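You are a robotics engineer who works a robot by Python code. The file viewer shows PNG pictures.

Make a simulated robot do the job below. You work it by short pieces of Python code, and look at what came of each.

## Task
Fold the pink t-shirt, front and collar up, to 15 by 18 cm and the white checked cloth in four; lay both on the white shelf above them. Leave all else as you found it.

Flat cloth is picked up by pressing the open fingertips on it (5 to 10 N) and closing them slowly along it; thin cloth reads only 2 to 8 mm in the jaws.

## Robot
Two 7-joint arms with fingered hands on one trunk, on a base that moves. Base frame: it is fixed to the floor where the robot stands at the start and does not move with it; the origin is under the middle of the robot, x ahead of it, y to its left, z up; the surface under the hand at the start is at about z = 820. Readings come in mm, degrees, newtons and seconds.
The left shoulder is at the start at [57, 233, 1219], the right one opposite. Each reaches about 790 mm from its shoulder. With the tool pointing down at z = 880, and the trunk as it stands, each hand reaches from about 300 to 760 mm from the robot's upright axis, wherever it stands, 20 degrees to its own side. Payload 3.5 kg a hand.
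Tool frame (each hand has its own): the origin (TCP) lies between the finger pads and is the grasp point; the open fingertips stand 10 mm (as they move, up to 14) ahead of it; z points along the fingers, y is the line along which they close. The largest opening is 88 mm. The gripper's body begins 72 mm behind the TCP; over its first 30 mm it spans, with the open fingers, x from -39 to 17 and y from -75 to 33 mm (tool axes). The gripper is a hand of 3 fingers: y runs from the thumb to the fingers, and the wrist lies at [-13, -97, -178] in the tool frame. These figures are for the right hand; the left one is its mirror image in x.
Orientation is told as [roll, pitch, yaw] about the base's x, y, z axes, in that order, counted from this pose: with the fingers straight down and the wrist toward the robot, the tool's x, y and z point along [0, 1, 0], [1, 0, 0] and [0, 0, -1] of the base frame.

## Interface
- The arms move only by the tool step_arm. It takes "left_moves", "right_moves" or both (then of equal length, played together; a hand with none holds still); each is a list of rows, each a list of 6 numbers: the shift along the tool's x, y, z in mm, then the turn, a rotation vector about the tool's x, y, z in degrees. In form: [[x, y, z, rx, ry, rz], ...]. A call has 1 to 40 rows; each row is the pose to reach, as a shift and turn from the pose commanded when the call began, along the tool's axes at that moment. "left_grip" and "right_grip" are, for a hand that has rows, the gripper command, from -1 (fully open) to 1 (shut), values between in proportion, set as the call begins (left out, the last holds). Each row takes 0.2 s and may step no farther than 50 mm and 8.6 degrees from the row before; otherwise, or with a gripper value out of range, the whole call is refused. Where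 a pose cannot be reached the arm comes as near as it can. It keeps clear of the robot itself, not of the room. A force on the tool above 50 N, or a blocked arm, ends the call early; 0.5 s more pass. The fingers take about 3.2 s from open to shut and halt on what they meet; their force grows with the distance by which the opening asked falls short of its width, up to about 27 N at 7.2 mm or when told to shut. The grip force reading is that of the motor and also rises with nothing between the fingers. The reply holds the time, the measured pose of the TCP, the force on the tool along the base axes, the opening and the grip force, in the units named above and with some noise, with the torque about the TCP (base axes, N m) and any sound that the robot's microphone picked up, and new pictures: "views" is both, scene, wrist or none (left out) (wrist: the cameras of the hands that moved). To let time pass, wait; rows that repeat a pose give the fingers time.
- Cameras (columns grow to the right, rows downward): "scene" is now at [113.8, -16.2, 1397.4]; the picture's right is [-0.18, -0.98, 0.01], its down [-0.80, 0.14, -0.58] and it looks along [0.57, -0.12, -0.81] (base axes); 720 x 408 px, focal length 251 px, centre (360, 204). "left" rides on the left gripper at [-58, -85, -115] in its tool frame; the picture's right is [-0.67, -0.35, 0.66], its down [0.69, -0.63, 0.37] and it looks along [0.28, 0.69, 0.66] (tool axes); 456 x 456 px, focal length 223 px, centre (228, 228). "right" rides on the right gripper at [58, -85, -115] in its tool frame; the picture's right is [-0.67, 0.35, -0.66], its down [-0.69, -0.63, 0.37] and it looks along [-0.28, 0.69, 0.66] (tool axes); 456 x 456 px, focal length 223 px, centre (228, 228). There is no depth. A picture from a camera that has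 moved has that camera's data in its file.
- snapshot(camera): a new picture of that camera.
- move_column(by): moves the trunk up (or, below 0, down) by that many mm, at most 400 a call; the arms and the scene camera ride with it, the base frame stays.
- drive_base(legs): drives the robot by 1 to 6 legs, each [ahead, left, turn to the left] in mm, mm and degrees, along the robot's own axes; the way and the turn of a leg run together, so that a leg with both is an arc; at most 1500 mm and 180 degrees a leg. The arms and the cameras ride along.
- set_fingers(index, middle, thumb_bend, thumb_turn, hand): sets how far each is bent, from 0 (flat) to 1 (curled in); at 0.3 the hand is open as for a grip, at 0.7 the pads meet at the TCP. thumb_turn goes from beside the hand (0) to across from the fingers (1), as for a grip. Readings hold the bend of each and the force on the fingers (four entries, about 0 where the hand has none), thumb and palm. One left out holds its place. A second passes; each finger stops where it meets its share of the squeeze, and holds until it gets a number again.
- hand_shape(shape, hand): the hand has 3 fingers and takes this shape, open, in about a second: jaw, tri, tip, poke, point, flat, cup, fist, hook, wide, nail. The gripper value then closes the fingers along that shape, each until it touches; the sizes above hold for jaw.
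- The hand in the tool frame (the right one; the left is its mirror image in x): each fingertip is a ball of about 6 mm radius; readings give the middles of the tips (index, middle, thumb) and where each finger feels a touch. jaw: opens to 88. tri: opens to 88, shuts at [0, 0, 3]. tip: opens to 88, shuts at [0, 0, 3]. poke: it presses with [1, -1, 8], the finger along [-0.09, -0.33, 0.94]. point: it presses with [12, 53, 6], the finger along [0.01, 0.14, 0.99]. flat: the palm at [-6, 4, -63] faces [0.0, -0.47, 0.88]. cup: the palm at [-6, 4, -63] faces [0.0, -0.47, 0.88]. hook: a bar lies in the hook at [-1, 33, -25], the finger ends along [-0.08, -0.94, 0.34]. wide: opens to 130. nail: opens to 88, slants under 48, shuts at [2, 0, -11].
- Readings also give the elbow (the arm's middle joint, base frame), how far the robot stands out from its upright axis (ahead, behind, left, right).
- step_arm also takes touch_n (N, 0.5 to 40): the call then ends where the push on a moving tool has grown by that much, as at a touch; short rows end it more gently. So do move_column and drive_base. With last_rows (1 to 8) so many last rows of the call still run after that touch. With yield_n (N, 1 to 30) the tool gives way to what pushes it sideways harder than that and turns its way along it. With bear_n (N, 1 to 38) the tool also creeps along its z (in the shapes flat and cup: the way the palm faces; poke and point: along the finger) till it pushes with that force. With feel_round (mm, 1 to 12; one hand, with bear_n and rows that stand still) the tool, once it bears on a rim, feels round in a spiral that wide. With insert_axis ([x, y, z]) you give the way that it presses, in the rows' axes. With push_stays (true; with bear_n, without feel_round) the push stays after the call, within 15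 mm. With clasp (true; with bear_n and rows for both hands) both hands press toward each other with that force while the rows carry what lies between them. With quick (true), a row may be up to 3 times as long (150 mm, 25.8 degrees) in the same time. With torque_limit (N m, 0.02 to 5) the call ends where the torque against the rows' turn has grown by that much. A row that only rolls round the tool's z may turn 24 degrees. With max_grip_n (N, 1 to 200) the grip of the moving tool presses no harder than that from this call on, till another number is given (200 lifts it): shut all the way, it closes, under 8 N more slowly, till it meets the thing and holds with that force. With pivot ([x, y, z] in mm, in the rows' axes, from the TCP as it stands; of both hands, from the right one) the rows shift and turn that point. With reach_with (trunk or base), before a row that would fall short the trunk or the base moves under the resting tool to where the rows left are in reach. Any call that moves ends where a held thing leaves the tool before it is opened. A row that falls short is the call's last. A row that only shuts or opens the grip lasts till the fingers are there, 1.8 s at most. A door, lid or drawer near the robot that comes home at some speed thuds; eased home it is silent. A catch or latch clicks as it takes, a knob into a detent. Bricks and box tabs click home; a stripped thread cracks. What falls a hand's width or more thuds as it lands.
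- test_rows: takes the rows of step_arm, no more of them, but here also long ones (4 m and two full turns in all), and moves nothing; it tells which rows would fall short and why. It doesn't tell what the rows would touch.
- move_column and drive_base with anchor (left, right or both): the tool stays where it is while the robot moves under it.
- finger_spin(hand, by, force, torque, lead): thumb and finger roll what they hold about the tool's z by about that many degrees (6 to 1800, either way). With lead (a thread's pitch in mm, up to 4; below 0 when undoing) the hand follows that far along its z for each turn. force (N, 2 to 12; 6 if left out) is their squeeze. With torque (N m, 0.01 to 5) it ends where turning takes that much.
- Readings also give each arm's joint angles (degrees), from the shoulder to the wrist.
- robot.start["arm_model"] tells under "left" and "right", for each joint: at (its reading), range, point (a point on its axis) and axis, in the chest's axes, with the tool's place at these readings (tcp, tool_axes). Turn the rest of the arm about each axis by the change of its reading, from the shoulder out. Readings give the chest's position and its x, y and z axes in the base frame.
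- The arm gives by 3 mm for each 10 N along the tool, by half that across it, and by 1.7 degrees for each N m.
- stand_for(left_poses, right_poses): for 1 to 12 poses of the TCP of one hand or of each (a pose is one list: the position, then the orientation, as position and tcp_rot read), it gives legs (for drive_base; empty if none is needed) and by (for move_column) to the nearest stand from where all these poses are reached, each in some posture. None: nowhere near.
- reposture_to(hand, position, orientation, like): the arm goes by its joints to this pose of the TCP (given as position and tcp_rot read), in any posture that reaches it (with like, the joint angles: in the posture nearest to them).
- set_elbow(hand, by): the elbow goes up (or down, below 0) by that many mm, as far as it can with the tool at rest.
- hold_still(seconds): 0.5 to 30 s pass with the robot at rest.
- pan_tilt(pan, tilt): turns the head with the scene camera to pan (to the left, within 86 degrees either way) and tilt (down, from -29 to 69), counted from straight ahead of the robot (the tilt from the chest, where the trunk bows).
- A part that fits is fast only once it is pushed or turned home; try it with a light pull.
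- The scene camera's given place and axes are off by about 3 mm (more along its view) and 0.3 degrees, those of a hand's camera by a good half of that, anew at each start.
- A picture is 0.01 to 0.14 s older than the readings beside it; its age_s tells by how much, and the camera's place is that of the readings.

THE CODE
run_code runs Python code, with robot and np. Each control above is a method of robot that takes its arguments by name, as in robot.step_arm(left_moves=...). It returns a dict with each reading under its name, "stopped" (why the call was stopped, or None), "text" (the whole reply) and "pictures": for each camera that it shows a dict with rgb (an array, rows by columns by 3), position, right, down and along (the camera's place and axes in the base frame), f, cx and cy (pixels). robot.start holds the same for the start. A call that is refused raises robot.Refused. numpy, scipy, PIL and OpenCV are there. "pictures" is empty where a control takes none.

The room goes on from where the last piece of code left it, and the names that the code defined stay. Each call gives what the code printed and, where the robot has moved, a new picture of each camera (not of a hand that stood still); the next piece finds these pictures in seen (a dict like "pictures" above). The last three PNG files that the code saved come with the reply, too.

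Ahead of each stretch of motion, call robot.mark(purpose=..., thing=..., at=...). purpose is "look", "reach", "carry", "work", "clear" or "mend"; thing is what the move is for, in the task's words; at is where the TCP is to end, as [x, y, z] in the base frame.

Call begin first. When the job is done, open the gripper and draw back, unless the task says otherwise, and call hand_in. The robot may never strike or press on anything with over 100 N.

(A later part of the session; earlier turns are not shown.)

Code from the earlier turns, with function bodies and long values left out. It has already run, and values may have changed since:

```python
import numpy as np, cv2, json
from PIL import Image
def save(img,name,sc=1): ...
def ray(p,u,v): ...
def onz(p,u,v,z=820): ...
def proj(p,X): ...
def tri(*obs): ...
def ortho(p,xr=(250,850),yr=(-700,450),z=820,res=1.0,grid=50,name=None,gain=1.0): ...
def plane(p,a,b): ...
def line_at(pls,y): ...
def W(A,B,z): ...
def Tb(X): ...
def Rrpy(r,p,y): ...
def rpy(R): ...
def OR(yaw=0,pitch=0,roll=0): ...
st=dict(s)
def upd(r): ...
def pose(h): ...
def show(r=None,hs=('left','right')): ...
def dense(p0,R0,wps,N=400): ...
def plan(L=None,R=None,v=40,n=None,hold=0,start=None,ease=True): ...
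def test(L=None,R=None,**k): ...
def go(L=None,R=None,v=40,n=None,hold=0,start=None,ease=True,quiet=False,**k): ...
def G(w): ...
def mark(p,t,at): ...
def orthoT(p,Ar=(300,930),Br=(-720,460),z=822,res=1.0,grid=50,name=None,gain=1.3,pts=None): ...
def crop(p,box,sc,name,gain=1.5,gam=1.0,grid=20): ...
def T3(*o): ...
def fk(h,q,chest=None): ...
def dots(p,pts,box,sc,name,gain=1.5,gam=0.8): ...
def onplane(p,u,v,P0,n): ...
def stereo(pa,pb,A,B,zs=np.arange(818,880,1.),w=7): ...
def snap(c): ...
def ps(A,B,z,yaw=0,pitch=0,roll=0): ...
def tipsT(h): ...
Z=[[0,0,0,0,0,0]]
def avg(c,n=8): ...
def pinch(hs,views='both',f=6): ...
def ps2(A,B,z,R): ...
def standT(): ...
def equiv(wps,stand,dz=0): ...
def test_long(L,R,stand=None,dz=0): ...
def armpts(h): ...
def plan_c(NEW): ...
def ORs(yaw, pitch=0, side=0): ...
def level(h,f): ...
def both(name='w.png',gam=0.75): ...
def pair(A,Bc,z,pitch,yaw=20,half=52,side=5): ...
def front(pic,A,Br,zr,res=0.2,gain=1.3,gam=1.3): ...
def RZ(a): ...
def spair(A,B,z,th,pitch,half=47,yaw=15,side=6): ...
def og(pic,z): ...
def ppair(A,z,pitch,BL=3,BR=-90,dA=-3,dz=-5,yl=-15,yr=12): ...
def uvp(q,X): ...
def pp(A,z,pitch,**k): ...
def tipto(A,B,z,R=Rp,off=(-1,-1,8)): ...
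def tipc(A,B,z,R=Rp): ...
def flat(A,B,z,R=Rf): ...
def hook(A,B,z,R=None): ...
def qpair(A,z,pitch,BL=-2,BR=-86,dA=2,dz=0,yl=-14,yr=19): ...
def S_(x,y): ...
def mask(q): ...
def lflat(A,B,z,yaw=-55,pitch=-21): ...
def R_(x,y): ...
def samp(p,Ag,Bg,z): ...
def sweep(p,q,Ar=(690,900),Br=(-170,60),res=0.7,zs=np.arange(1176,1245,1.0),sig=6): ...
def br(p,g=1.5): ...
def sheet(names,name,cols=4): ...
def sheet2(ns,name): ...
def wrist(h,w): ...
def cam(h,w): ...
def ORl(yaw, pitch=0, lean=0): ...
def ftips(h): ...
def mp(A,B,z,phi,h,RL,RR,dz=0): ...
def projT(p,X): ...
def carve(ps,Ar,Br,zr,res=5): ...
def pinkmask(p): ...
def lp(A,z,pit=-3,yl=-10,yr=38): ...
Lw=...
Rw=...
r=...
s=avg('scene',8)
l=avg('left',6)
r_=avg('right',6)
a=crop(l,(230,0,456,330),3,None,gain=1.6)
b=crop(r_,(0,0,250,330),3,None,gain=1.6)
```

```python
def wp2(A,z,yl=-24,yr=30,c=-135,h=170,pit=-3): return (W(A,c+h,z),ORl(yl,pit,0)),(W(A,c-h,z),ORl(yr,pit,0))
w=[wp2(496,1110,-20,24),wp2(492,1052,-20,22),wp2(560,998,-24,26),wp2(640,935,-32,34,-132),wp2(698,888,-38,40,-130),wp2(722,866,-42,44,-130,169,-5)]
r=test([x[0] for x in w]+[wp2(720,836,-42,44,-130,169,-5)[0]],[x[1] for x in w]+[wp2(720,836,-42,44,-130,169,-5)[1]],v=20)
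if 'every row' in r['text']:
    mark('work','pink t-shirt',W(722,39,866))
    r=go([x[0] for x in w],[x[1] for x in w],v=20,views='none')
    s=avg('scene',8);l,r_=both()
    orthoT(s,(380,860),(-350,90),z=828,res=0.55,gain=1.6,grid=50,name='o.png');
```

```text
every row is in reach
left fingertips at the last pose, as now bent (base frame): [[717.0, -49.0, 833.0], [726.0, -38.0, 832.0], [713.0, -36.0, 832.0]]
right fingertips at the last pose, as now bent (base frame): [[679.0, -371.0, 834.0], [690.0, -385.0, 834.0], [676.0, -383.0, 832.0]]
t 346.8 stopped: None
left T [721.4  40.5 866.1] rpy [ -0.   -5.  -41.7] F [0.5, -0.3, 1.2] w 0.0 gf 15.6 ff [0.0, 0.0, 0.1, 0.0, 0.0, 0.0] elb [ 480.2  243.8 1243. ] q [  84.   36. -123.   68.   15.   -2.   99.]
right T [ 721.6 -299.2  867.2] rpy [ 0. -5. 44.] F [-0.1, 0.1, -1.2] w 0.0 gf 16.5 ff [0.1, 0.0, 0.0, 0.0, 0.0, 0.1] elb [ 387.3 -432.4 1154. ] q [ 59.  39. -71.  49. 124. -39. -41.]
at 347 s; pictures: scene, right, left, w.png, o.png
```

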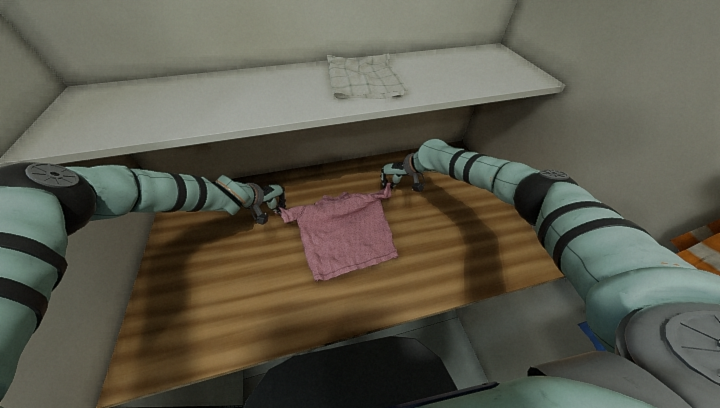

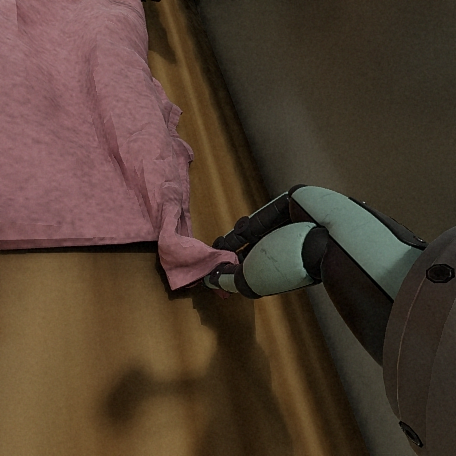

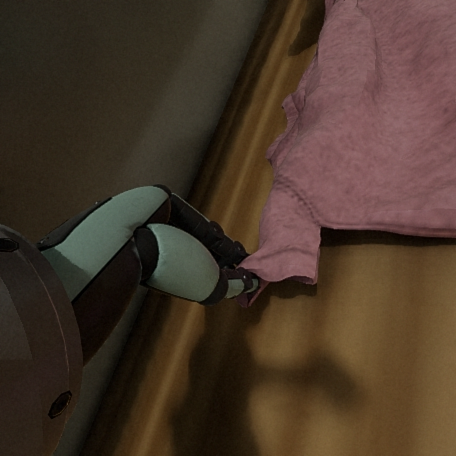

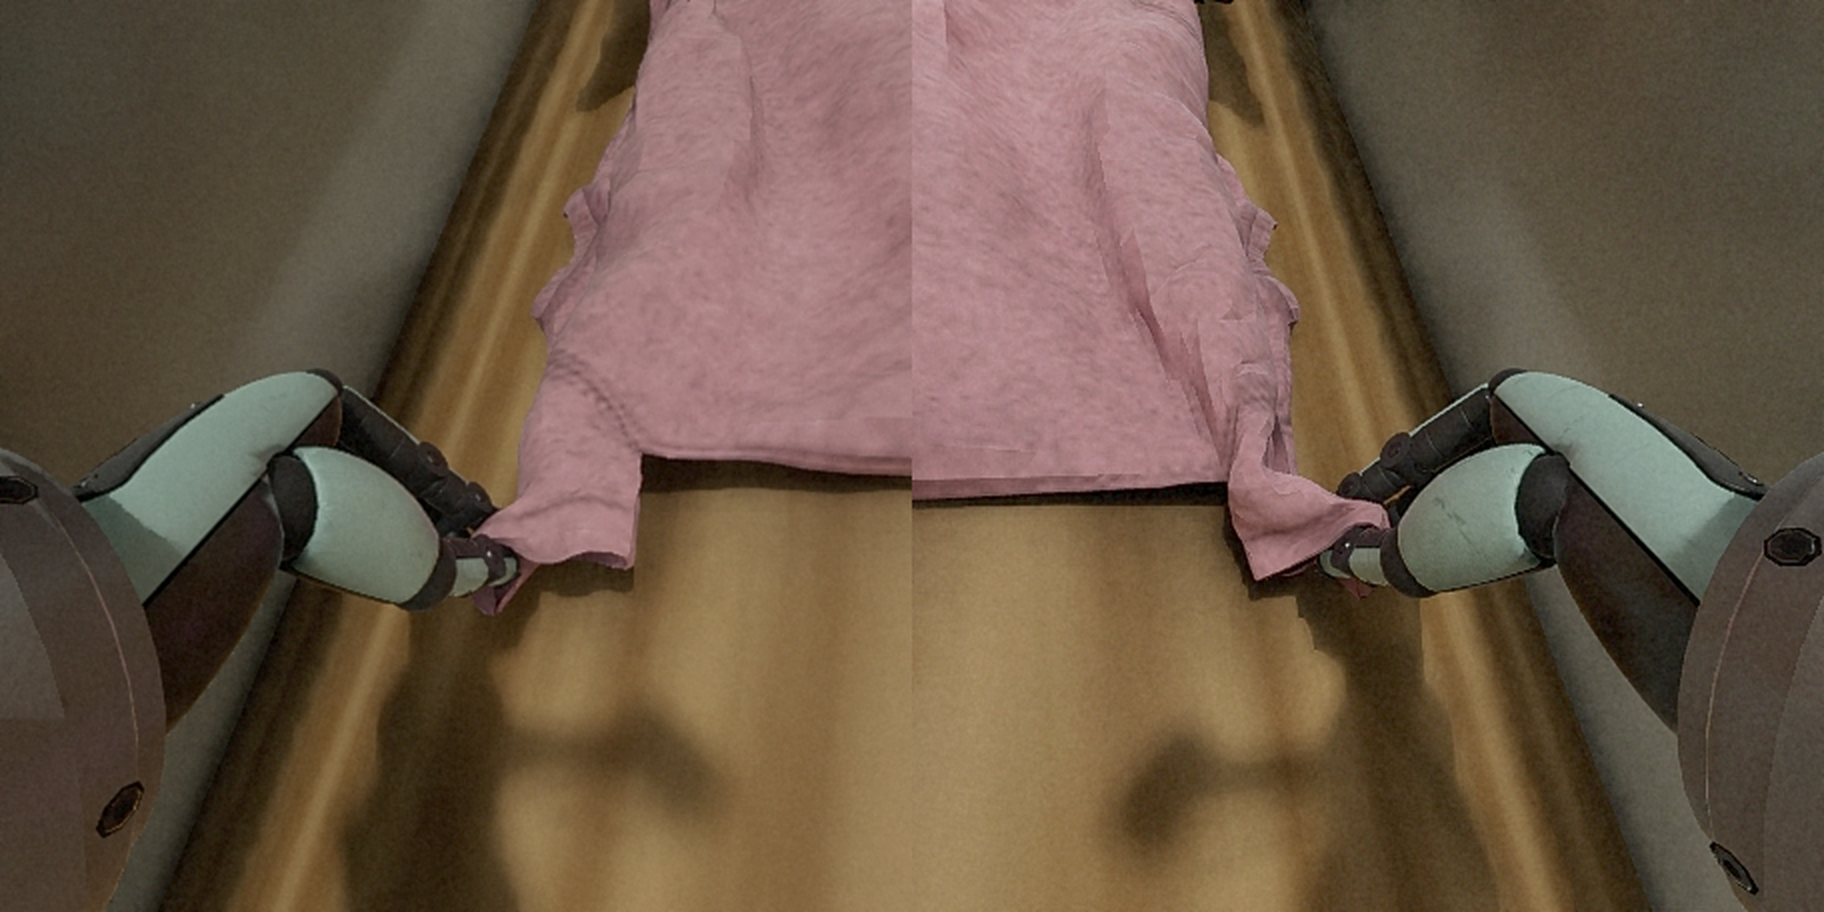

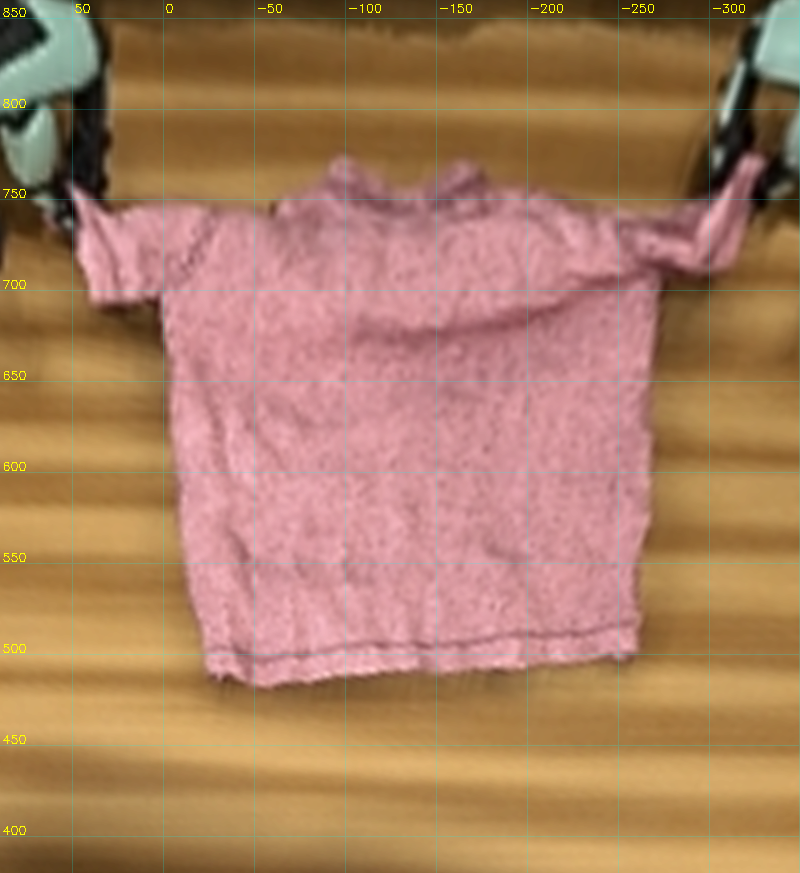

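```python
w=[wp2(714,850,-42,44,-130,170,-5),wp2(704,838,-42,44,-130,171,-5)]
r=go([x[0] for x in w],[x[1] for x in w],v=12,views='none')
s=avg('scene',10);l=avg('left',4);r_=avg('right',4);SH34=(l,r_,s);both()
orthoT(s,(420,820),(-350,90),z=827,res=0.4,gain=1.6,grid=25,name='o.png');
```

```text
t 348.1 stopped: None
left T [704.5  40.9 837.8] rpy [  0.   -4.9 -42.2] F [-0.6, -1.1, 1.5] w 0.0 gf 15.9 ff [0.0, 0.1, 0.0, 0.1, 0.0, 0.1] elb [ 475.2  252.3 1218. ] q [  79.   36. -119.   69.   14.   -4.   97.]
right T [ 704.5 -300.9  837.9] rpy [ 0. -5. 44.] F [-0.1, 0.2, -1.8] w 0.0 gf 15.6 ff [0.1, 0.0, 0.0, 0.1, 0.1, 0.1] elb [ 378.8 -437.4 1140. ] q [ 57.  40. -73.  51. 125. -35. -44.]
at 348 s; pictures: scene, right, left, w.png, o.png
```

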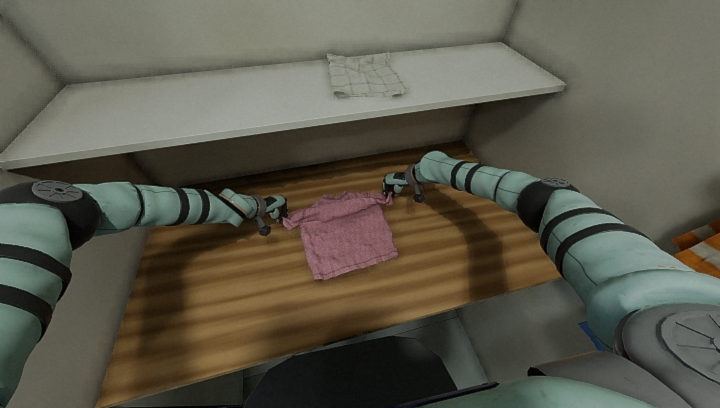

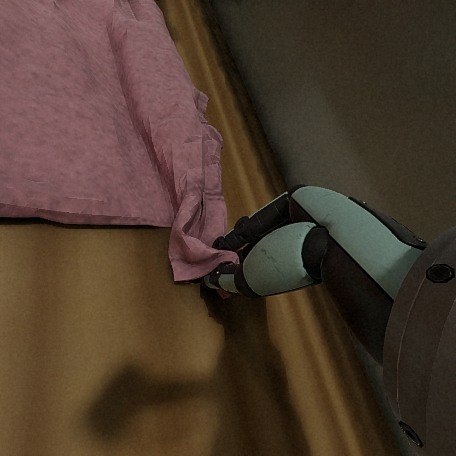

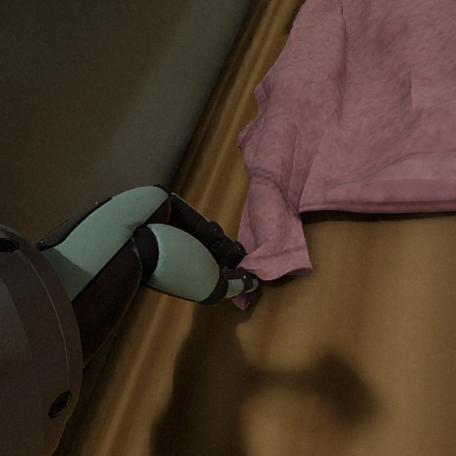

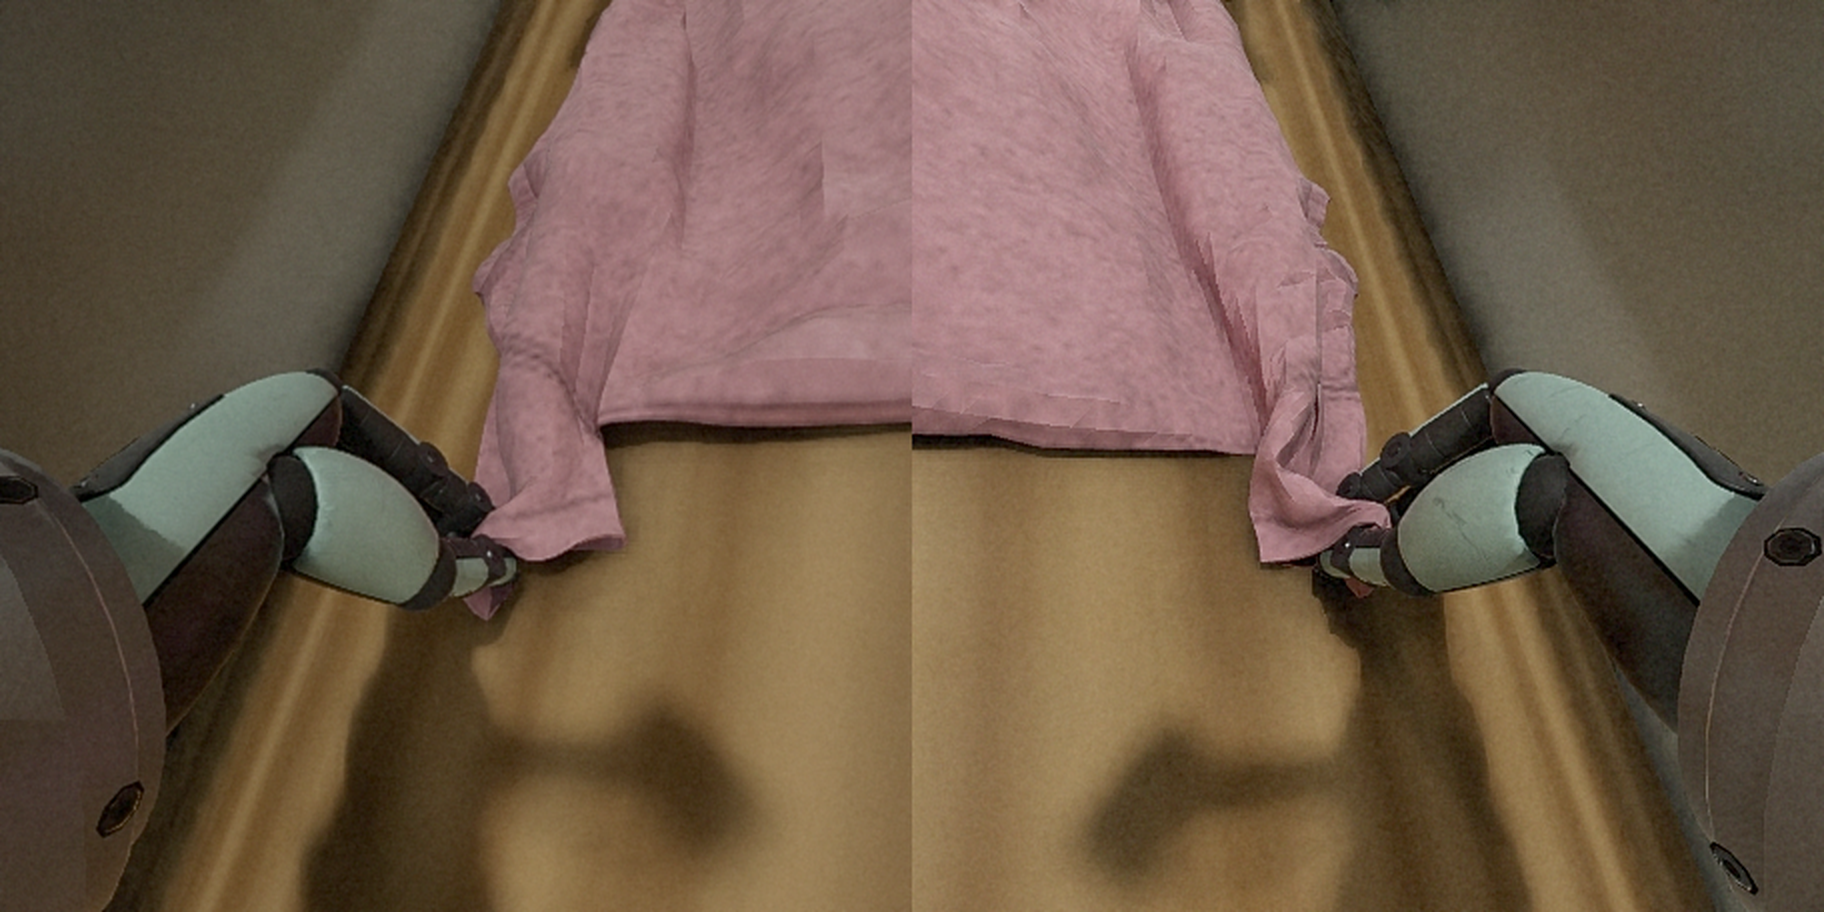

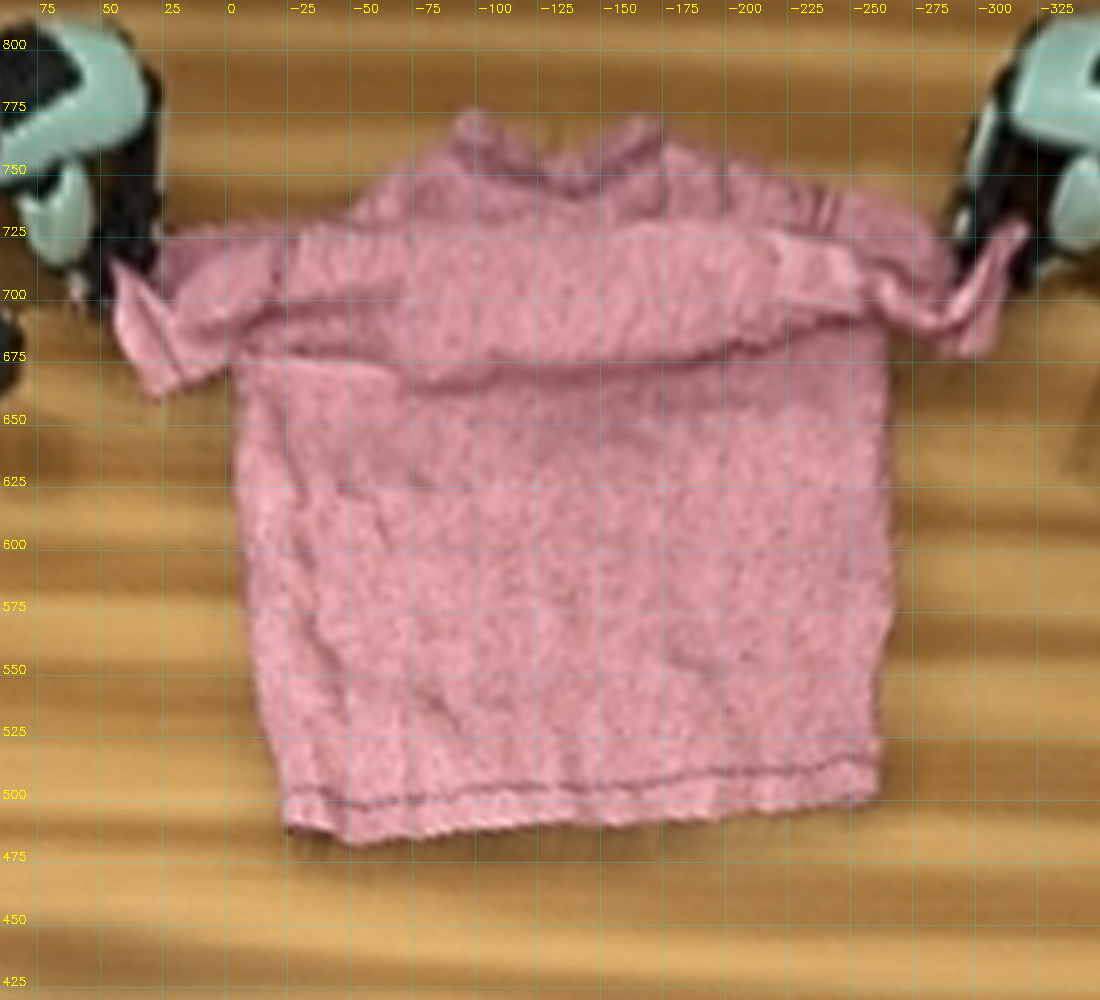

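```python
mark('clear','pink t-shirt',W(700,-325,880))
R0_=ORl(44,-5,0)
r=go(None,[(W(697,-309,836),R0_),(W(692,-315,838),R0_)],n=4,hold=1,right_grip=G(34),views='none')
r=go(None,[(W(690,-318,860),R0_),(W(672,-305,900),ORl(48,-4,0))],v=18,views='none')
s=avg('scene',4);crop(s,(250,150,450,300),5,'c.png',gain=1.6);
RRg=ORl(68,-2,0)
Rw=[(W(590,-185,915),ORl(58,-3,0)),(W(520,-60,890),ORl(66,-2,0)),(W(505,-24,858),RRg)]
r=test(None,Rw,v=32)
```

```text
t 349.2 stopped: None
right T [ 691.5 -315.1  837.9] rpy [ 0.  -5.  44.1] F [0.6, 0.6, -1.0] w 33.8 gf 0.1 ff [0.0, 0.0, 0.0, 0.1, 0.0, 0.0] elb [ 367.7 -454.8 1142. ] q [ 55.  43. -73.  55. 124. -34. -44.]
t 350.5 stopped: None
right T [ 671.9 -304.5  900.5] rpy [-0.2 -4.2 47.8] F [-0.2, -0.6, -1.8] w 33.8 gf 0.1 ff [0.0, 0.1, 0.0, 0.1, 0.0, 0.1] elb [ 360.7 -489.8 1191. ] q [ 61.  54. -78.  73. 118. -34. -30.]
every row is in reach
right fingertips at the last pose, as now bent (base frame): [[504.0, -60.0, 856.0], [517.0, -66.0, 856.0], [486.0, -103.0, 855.0]]
at 350 s; pictures: scene, right, c.png
```

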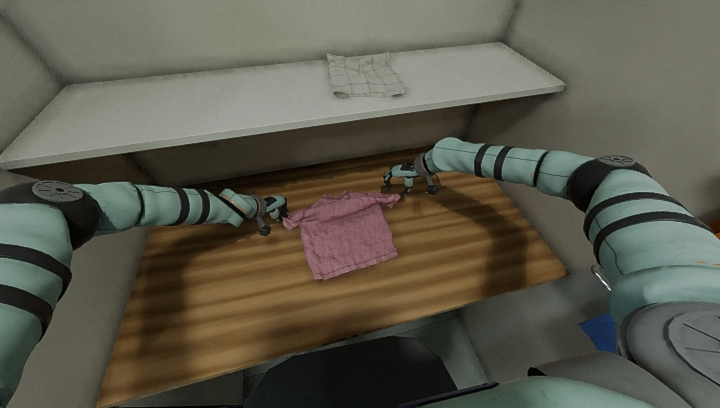

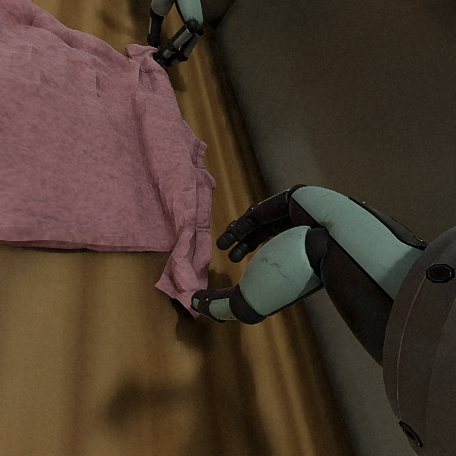

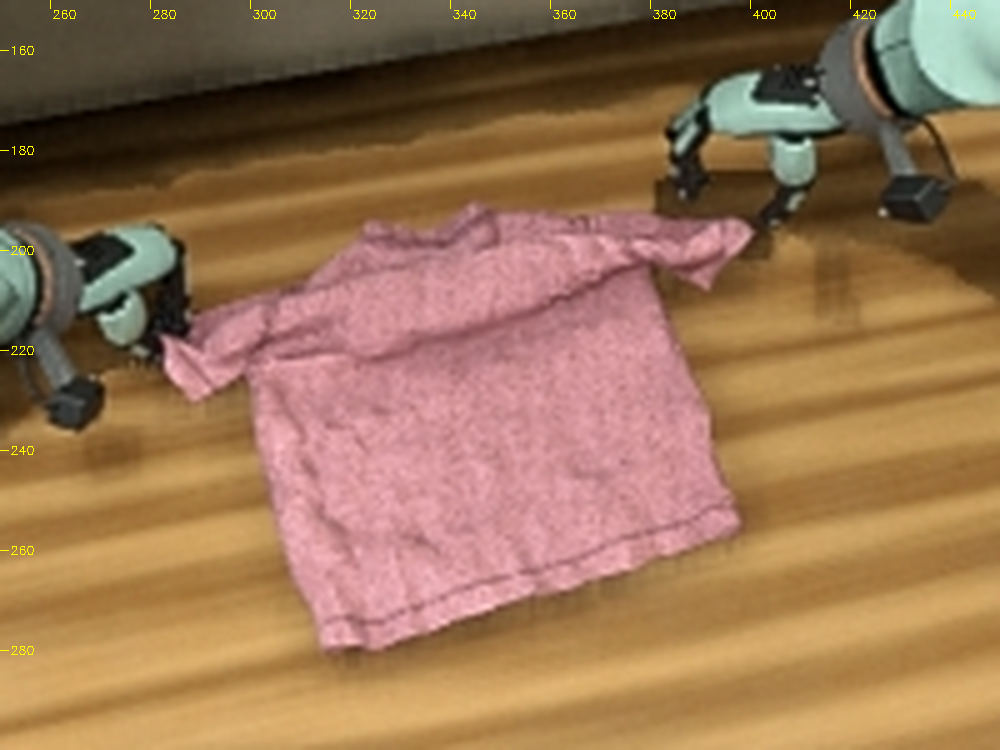

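```python
mark('reach','pink t-shirt',W(505,-22,833))
r=go(None,Rw,v=32,right_grip=G(24),views='none')
print(ftips('right'))
r_=avg('right',5);s=avg('scene',6)
a=orthoT(r_,(460,580),(-80,40),z=826,res=0.2,gain=1.8,grid=20,pts=tipsT('right'))
Image.fromarray(np.hstack([a,cv2.resize(br(r_),(600,600))])).save('o.png')
```

```text
t 354.0 stopped: None
right T [504.4 -25.1 858.4] rpy [ 0.4 -1.9 68.1] F [0.3, -0.4, -1.1] w 25.1 gf 0.0 ff [0.0, 0.0, 0.0, 0.0, 0.0, 0.0] elb [ 409.6 -381.5 1148. ] q [ 65.  30. -91.  96.  58. -37.  33.]
[[506.2, -6.6, 856.0], [519.4, -12.5, 856.3], [498.0, -41.6, 855.3]]
at 354 s; pictures: scene, right, o.png
```

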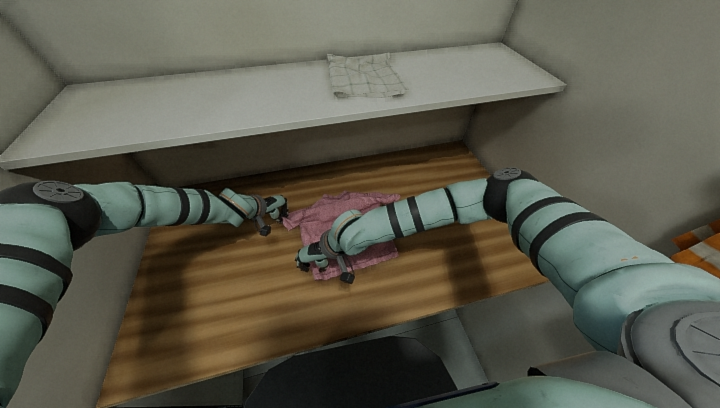

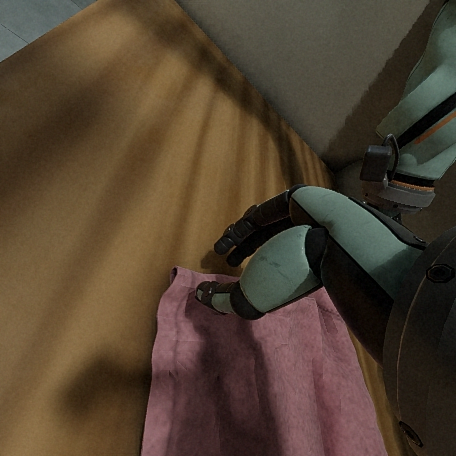

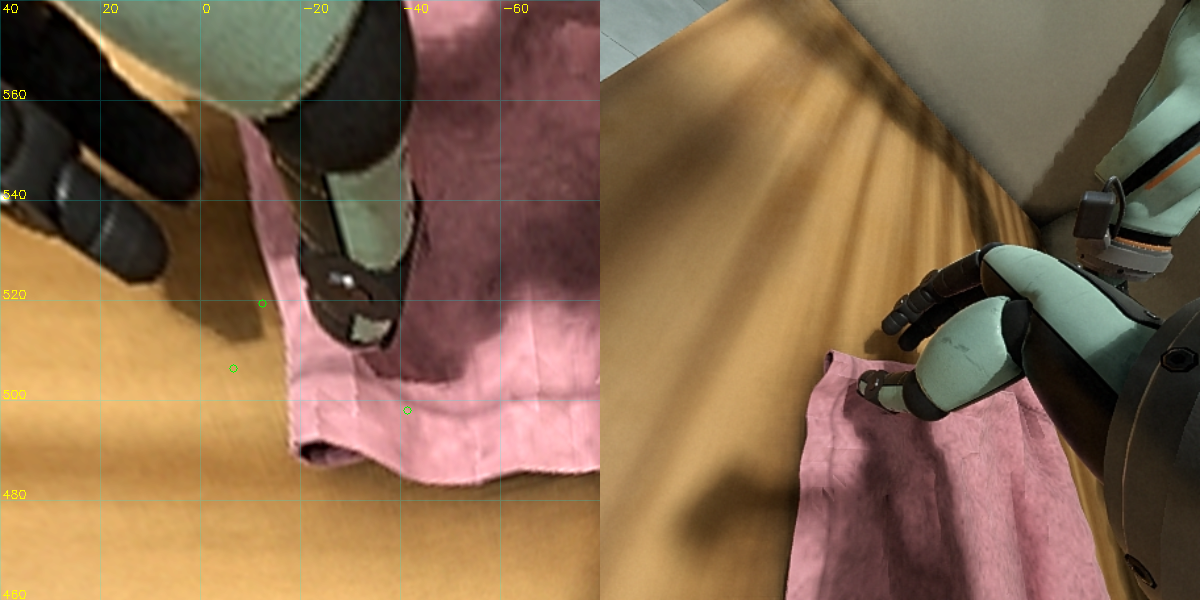

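```python
r=go(None,[(W(506,-21,844),RRg),(W(506,-21,832),RRg)],v=13,views='none')
mark('work','pink t-shirt',W(506,-21,831))
r=upd(robot.step_arm(right_moves=Z*2,bear_n=6,views='none'));show(r,['right'])
r=upd(robot.step_arm(right_moves=Z*2,bear_n=6,right_grip=1,views='none'));show(r,['right'])
print(st['right_fingertips'],ftips('right'))
l,r_=both()
```

```text
t 355.3 stopped: None
right T [506.2 -21.  832.3] rpy [-0.1 -1.9 68.1] F [-0.4, 0.4, -0.7] w 25.3 gf 0.0 ff [0.1, 0.0, 0.1, 0.0, 0.1, 0.1] elb [ 404.3 -371.  1131. ] q [ 62.  27. -92.  91.  56. -35.  31.]
t 355.9 stopped: None
right T [505.9 -20.5 831.6] rpy [-0.1 -1.8 68.1] F [-0.7, -0.7, 8.5] w 24.4 gf 0.0 ff [0.0, 0.1, 0.0, 0.1, 0.0, 0.0] elb [ 404.2 -370.  1131. ] q [ 62.  26. -92.  91.  56. -35.  31.]
t 358.1 stopped: None
right T [505.9 -20.7 831.7] rpy [-0.1 -1.9 68.1] F [-1.5, -0.5, 4.9] w 0.0 gf 16.1 ff [0.0, 0.0, 0.0, 0.0, 0.0, 0.0] elb [ 404.2 -370.  1131. ] q [ 62.  27. -92.  91.  56. -35.  31.]
[[5.5, 2.4, 3.0], [-8.2, 1.3, 2.6], [-1.2, -5.7, 2.7]] [[501.8, -16.3, 828.8], [514.1, -22.5, 829.2], [505.0, -26.3, 828.8]]
at 358 s; pictures: scene, right, w.png
```

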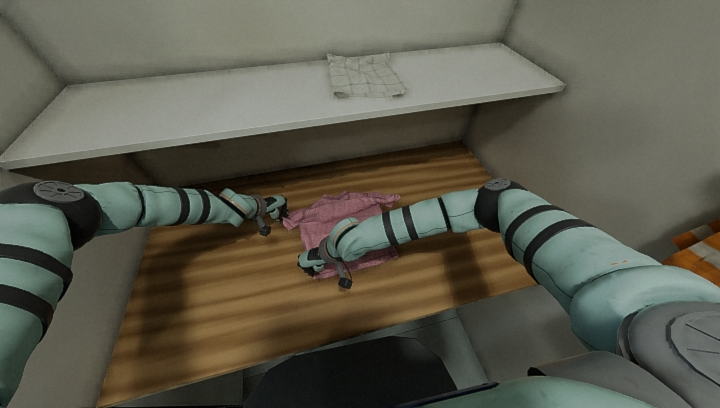

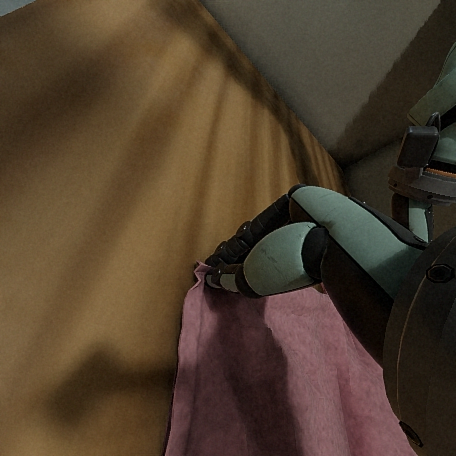

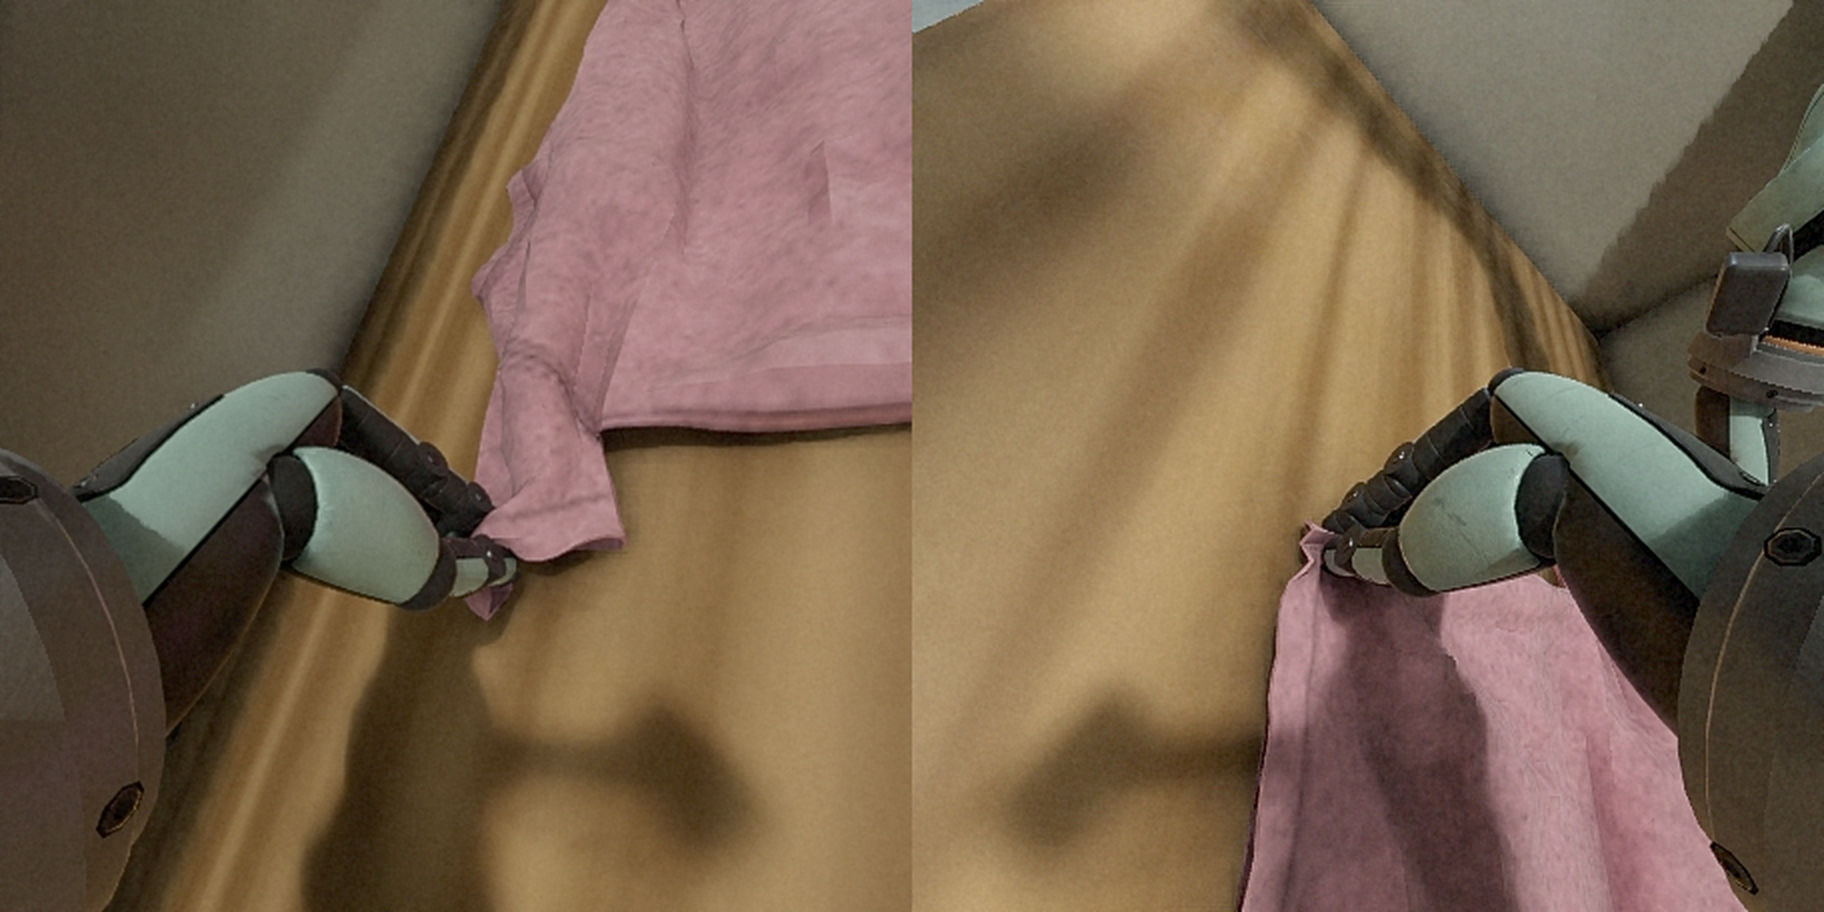

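```python
RL0=ORl(-40,-5,0)
Lw=[(W(702,55,845),RL0),(W(694,93,845),RL0)];Rw=[(W(498,-4,842),ORl(68,-4,0)),(W(479,38,842),ORl(68,-5,0))]
r=test(Lw,Rw,v=14)
if 'every row' in r['text']:
    mark('work','pink t-shirt',W(694,93,845))
    r=go(Lw,Rw,v=14,views='none')
    s=avg('scene',8);l=avg('left',4);r_=avg('right',4);SH35=(l,r_,s);both()
    Image.fromarray(np.hstack([orthoT(p,(420,820),(-300,130),z=827,res=0.66,gain=1.7,grid=50) for p in (l,s,r_)])).save('o.png')
```

```text
every row is in reach
left fingertips at the last pose, as now bent (base frame): [[697.0, 6.0, 842.0], [706.0, 17.0, 841.0], [693.0, 18.0, 841.0]]
right fingertips at the last pose, as now bent (base frame): [[476.0, -13.0, 837.0], [489.0, -19.0, 837.0], [478.0, -23.0, 836.0]]
t 360.4 stopped: None
left T [693.8  92.4 845.1] rpy [ -0.1  -4.8 -39.9] F [-2.1, 0.4, 1.6] w 0.0 gf 16.3 ff [0.0, 0.0, 0.1, 0.0, 0.1, 0.1] elb [ 461.8  298.1 1227. ] q [  77.   45. -116.   76.   12.   -6.   95.]
right T [479.2  38.  839.6] rpy [ 0.1 -5.  68.1] F [0.1, -1.3, -0.4] w 0.0 gf 16.4 ff [0.1, 0.0, 0.0, 0.0, 0.1, 0.1] elb [ 394.6 -338.9 1101. ] q [ 58.  19. -87.  92.  48. -41.  38.]
at 360 s; pictures: scene, right, left, w.png, o.png
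```

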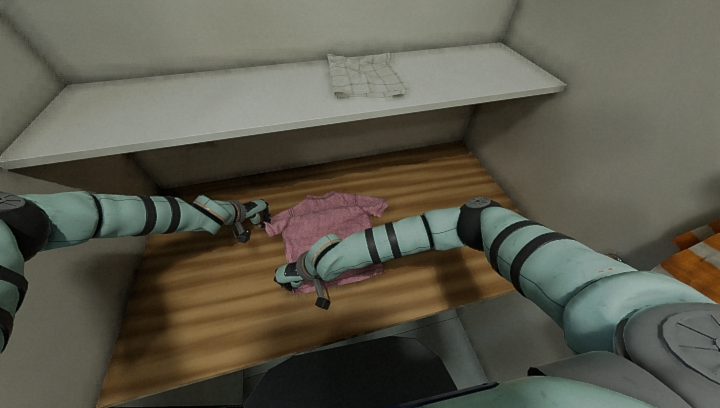

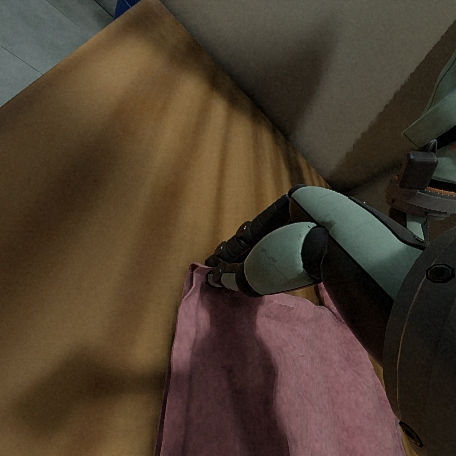

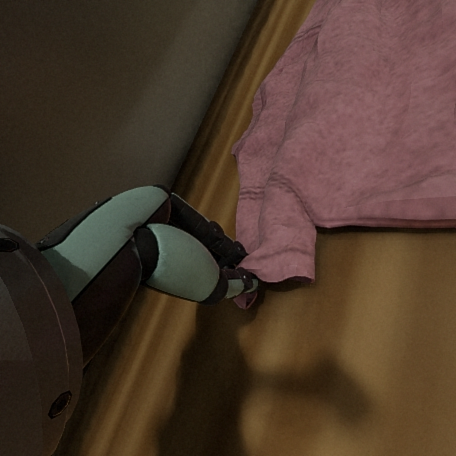

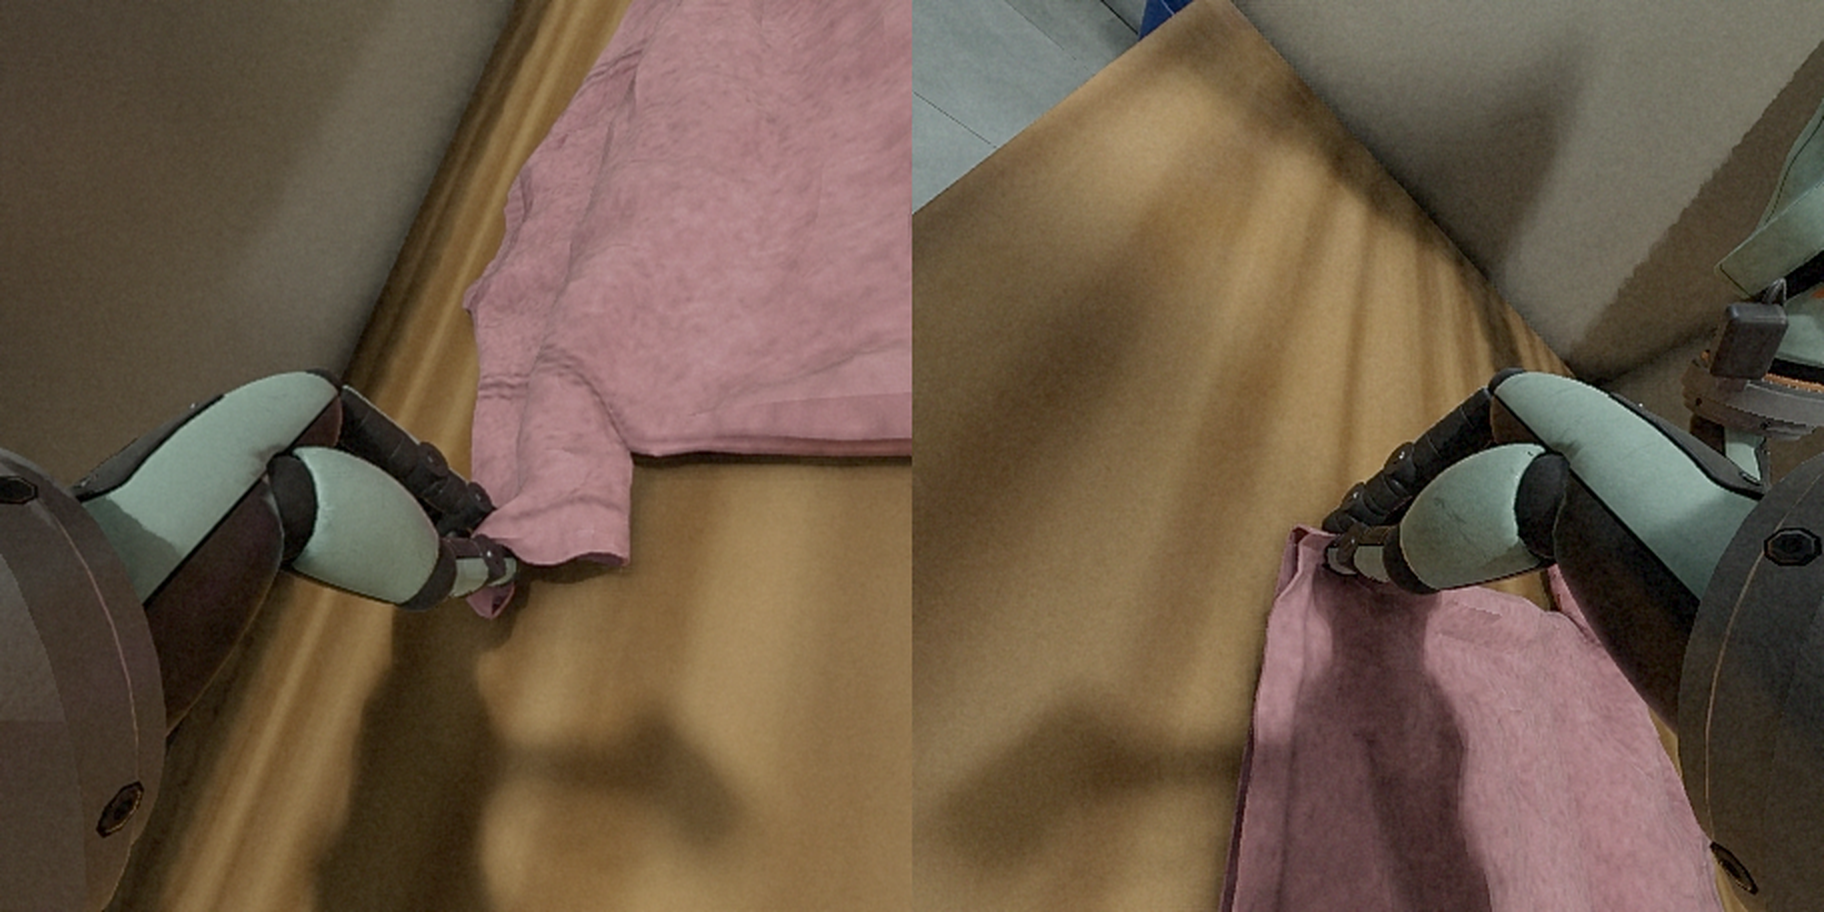

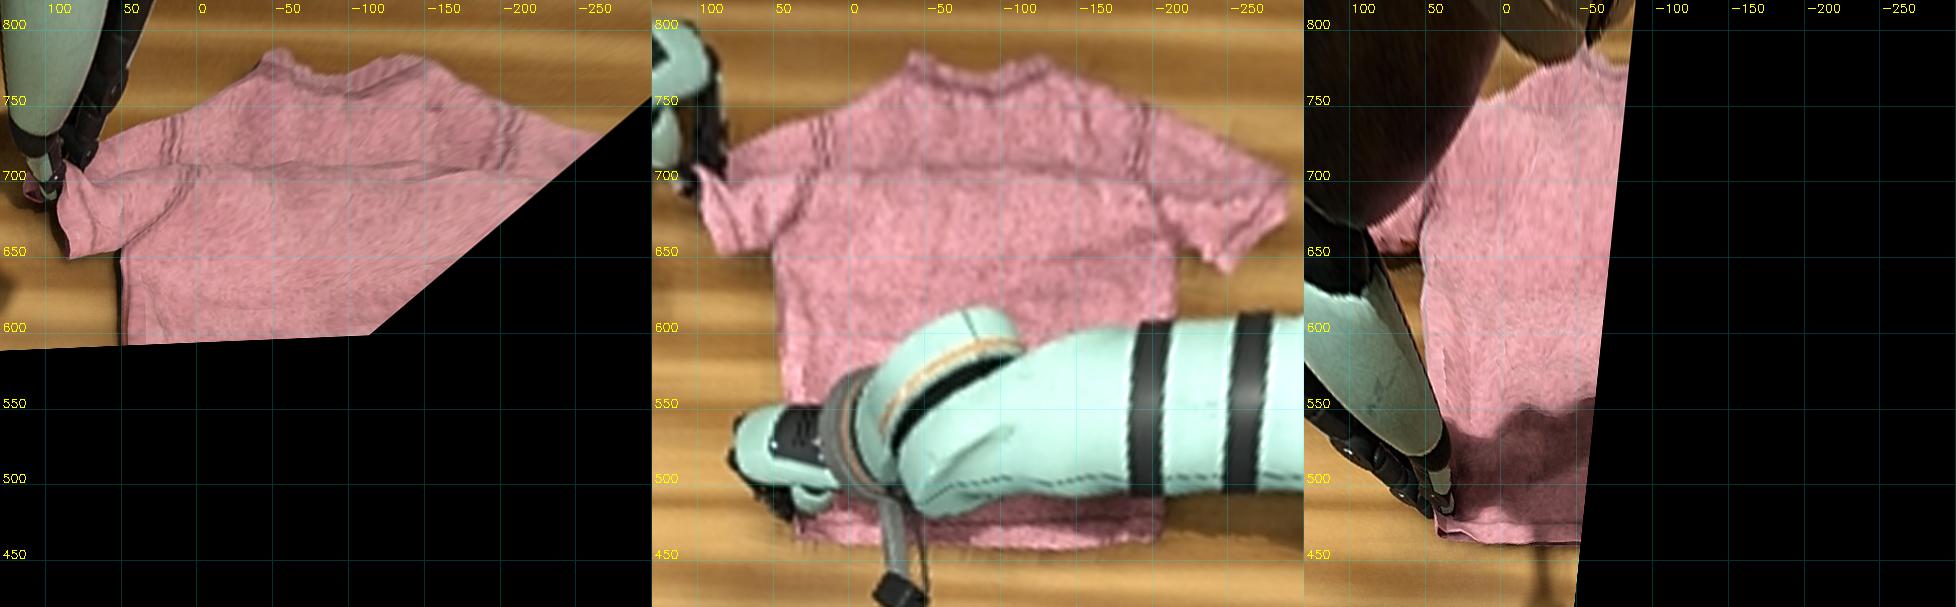

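```python
Lw=[(W(694,68,882),ORl(-40,-5,0)),(W(694,-5,902),ORl(-42,-4,0)),(W(694,-68,876),ORl(-44,-3,0)),(W(694,-95,848),ORl(-44,-3,0))]
Rw=[(W(479,25,858),ORl(68,-9,0)),(W(479,-8,868),ORl(68,-17,0)),(W(479,-34,858),ORl(68,-25,0)),(W(479,-45,845),ORl(68,-28,0))]
r=test(Lw,Rw,v=16)
if 'every row' in r['text']:
    mark('work','pink t-shirt',W(694,-95,848))
    r=go(Lw,Rw,v=16,views='none')
    s=avg('scene',8);l=avg('left',4);r_=avg('right',4);SH36=(l,r_,s);both()
    Image.fromarray(np.hstack([orthoT(p,(420,820),(-300,130),z=830,res=0.66,gain=1.7,grid=50) for p in (l,s,r_)])).save('o.png')
```

```text
every row is in reach
left fingertips at the last pose, as now bent (base frame): [[676.0, -180.0, 845.0], [686.0, -169.0, 844.0], [672.0, -167.0, 845.0]]
right fingertips at the last pose, as now bent (base frame): [[467.0, -94.0, 843.0], [479.0, -101.0, 843.0], [469.0, -103.0, 840.0]]
t 364.8 stopped: None
left T [694.7 -94.7 848.5] rpy [ -0.1  -3.2 -43.8] F [-0.3, 0.0, 1.1] w 0.0 gf 15.8 ff [0.0, 0.1, 0.0, 0.0, 0.0, 0.0] elb [ 480.9  124.1 1232. ] q [  89.   13. -133.   58.   29.   -5.  106.]
right T [478.5 -45.3 845.1] rpy [ -0.1 -28.   68.2] F [-0.5, 0.7, -0.7] w 0.0 gf 15.7 ff [0.0, 0.0, 0.0, 0.0, 0.0, 0.0] elb [ 317.5 -447.5 1073. ] q [ 40.  38. -80. 100.  25.  -7.  24.]
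at 365 s; pictures: scene, right, left, w.png, o.png
```

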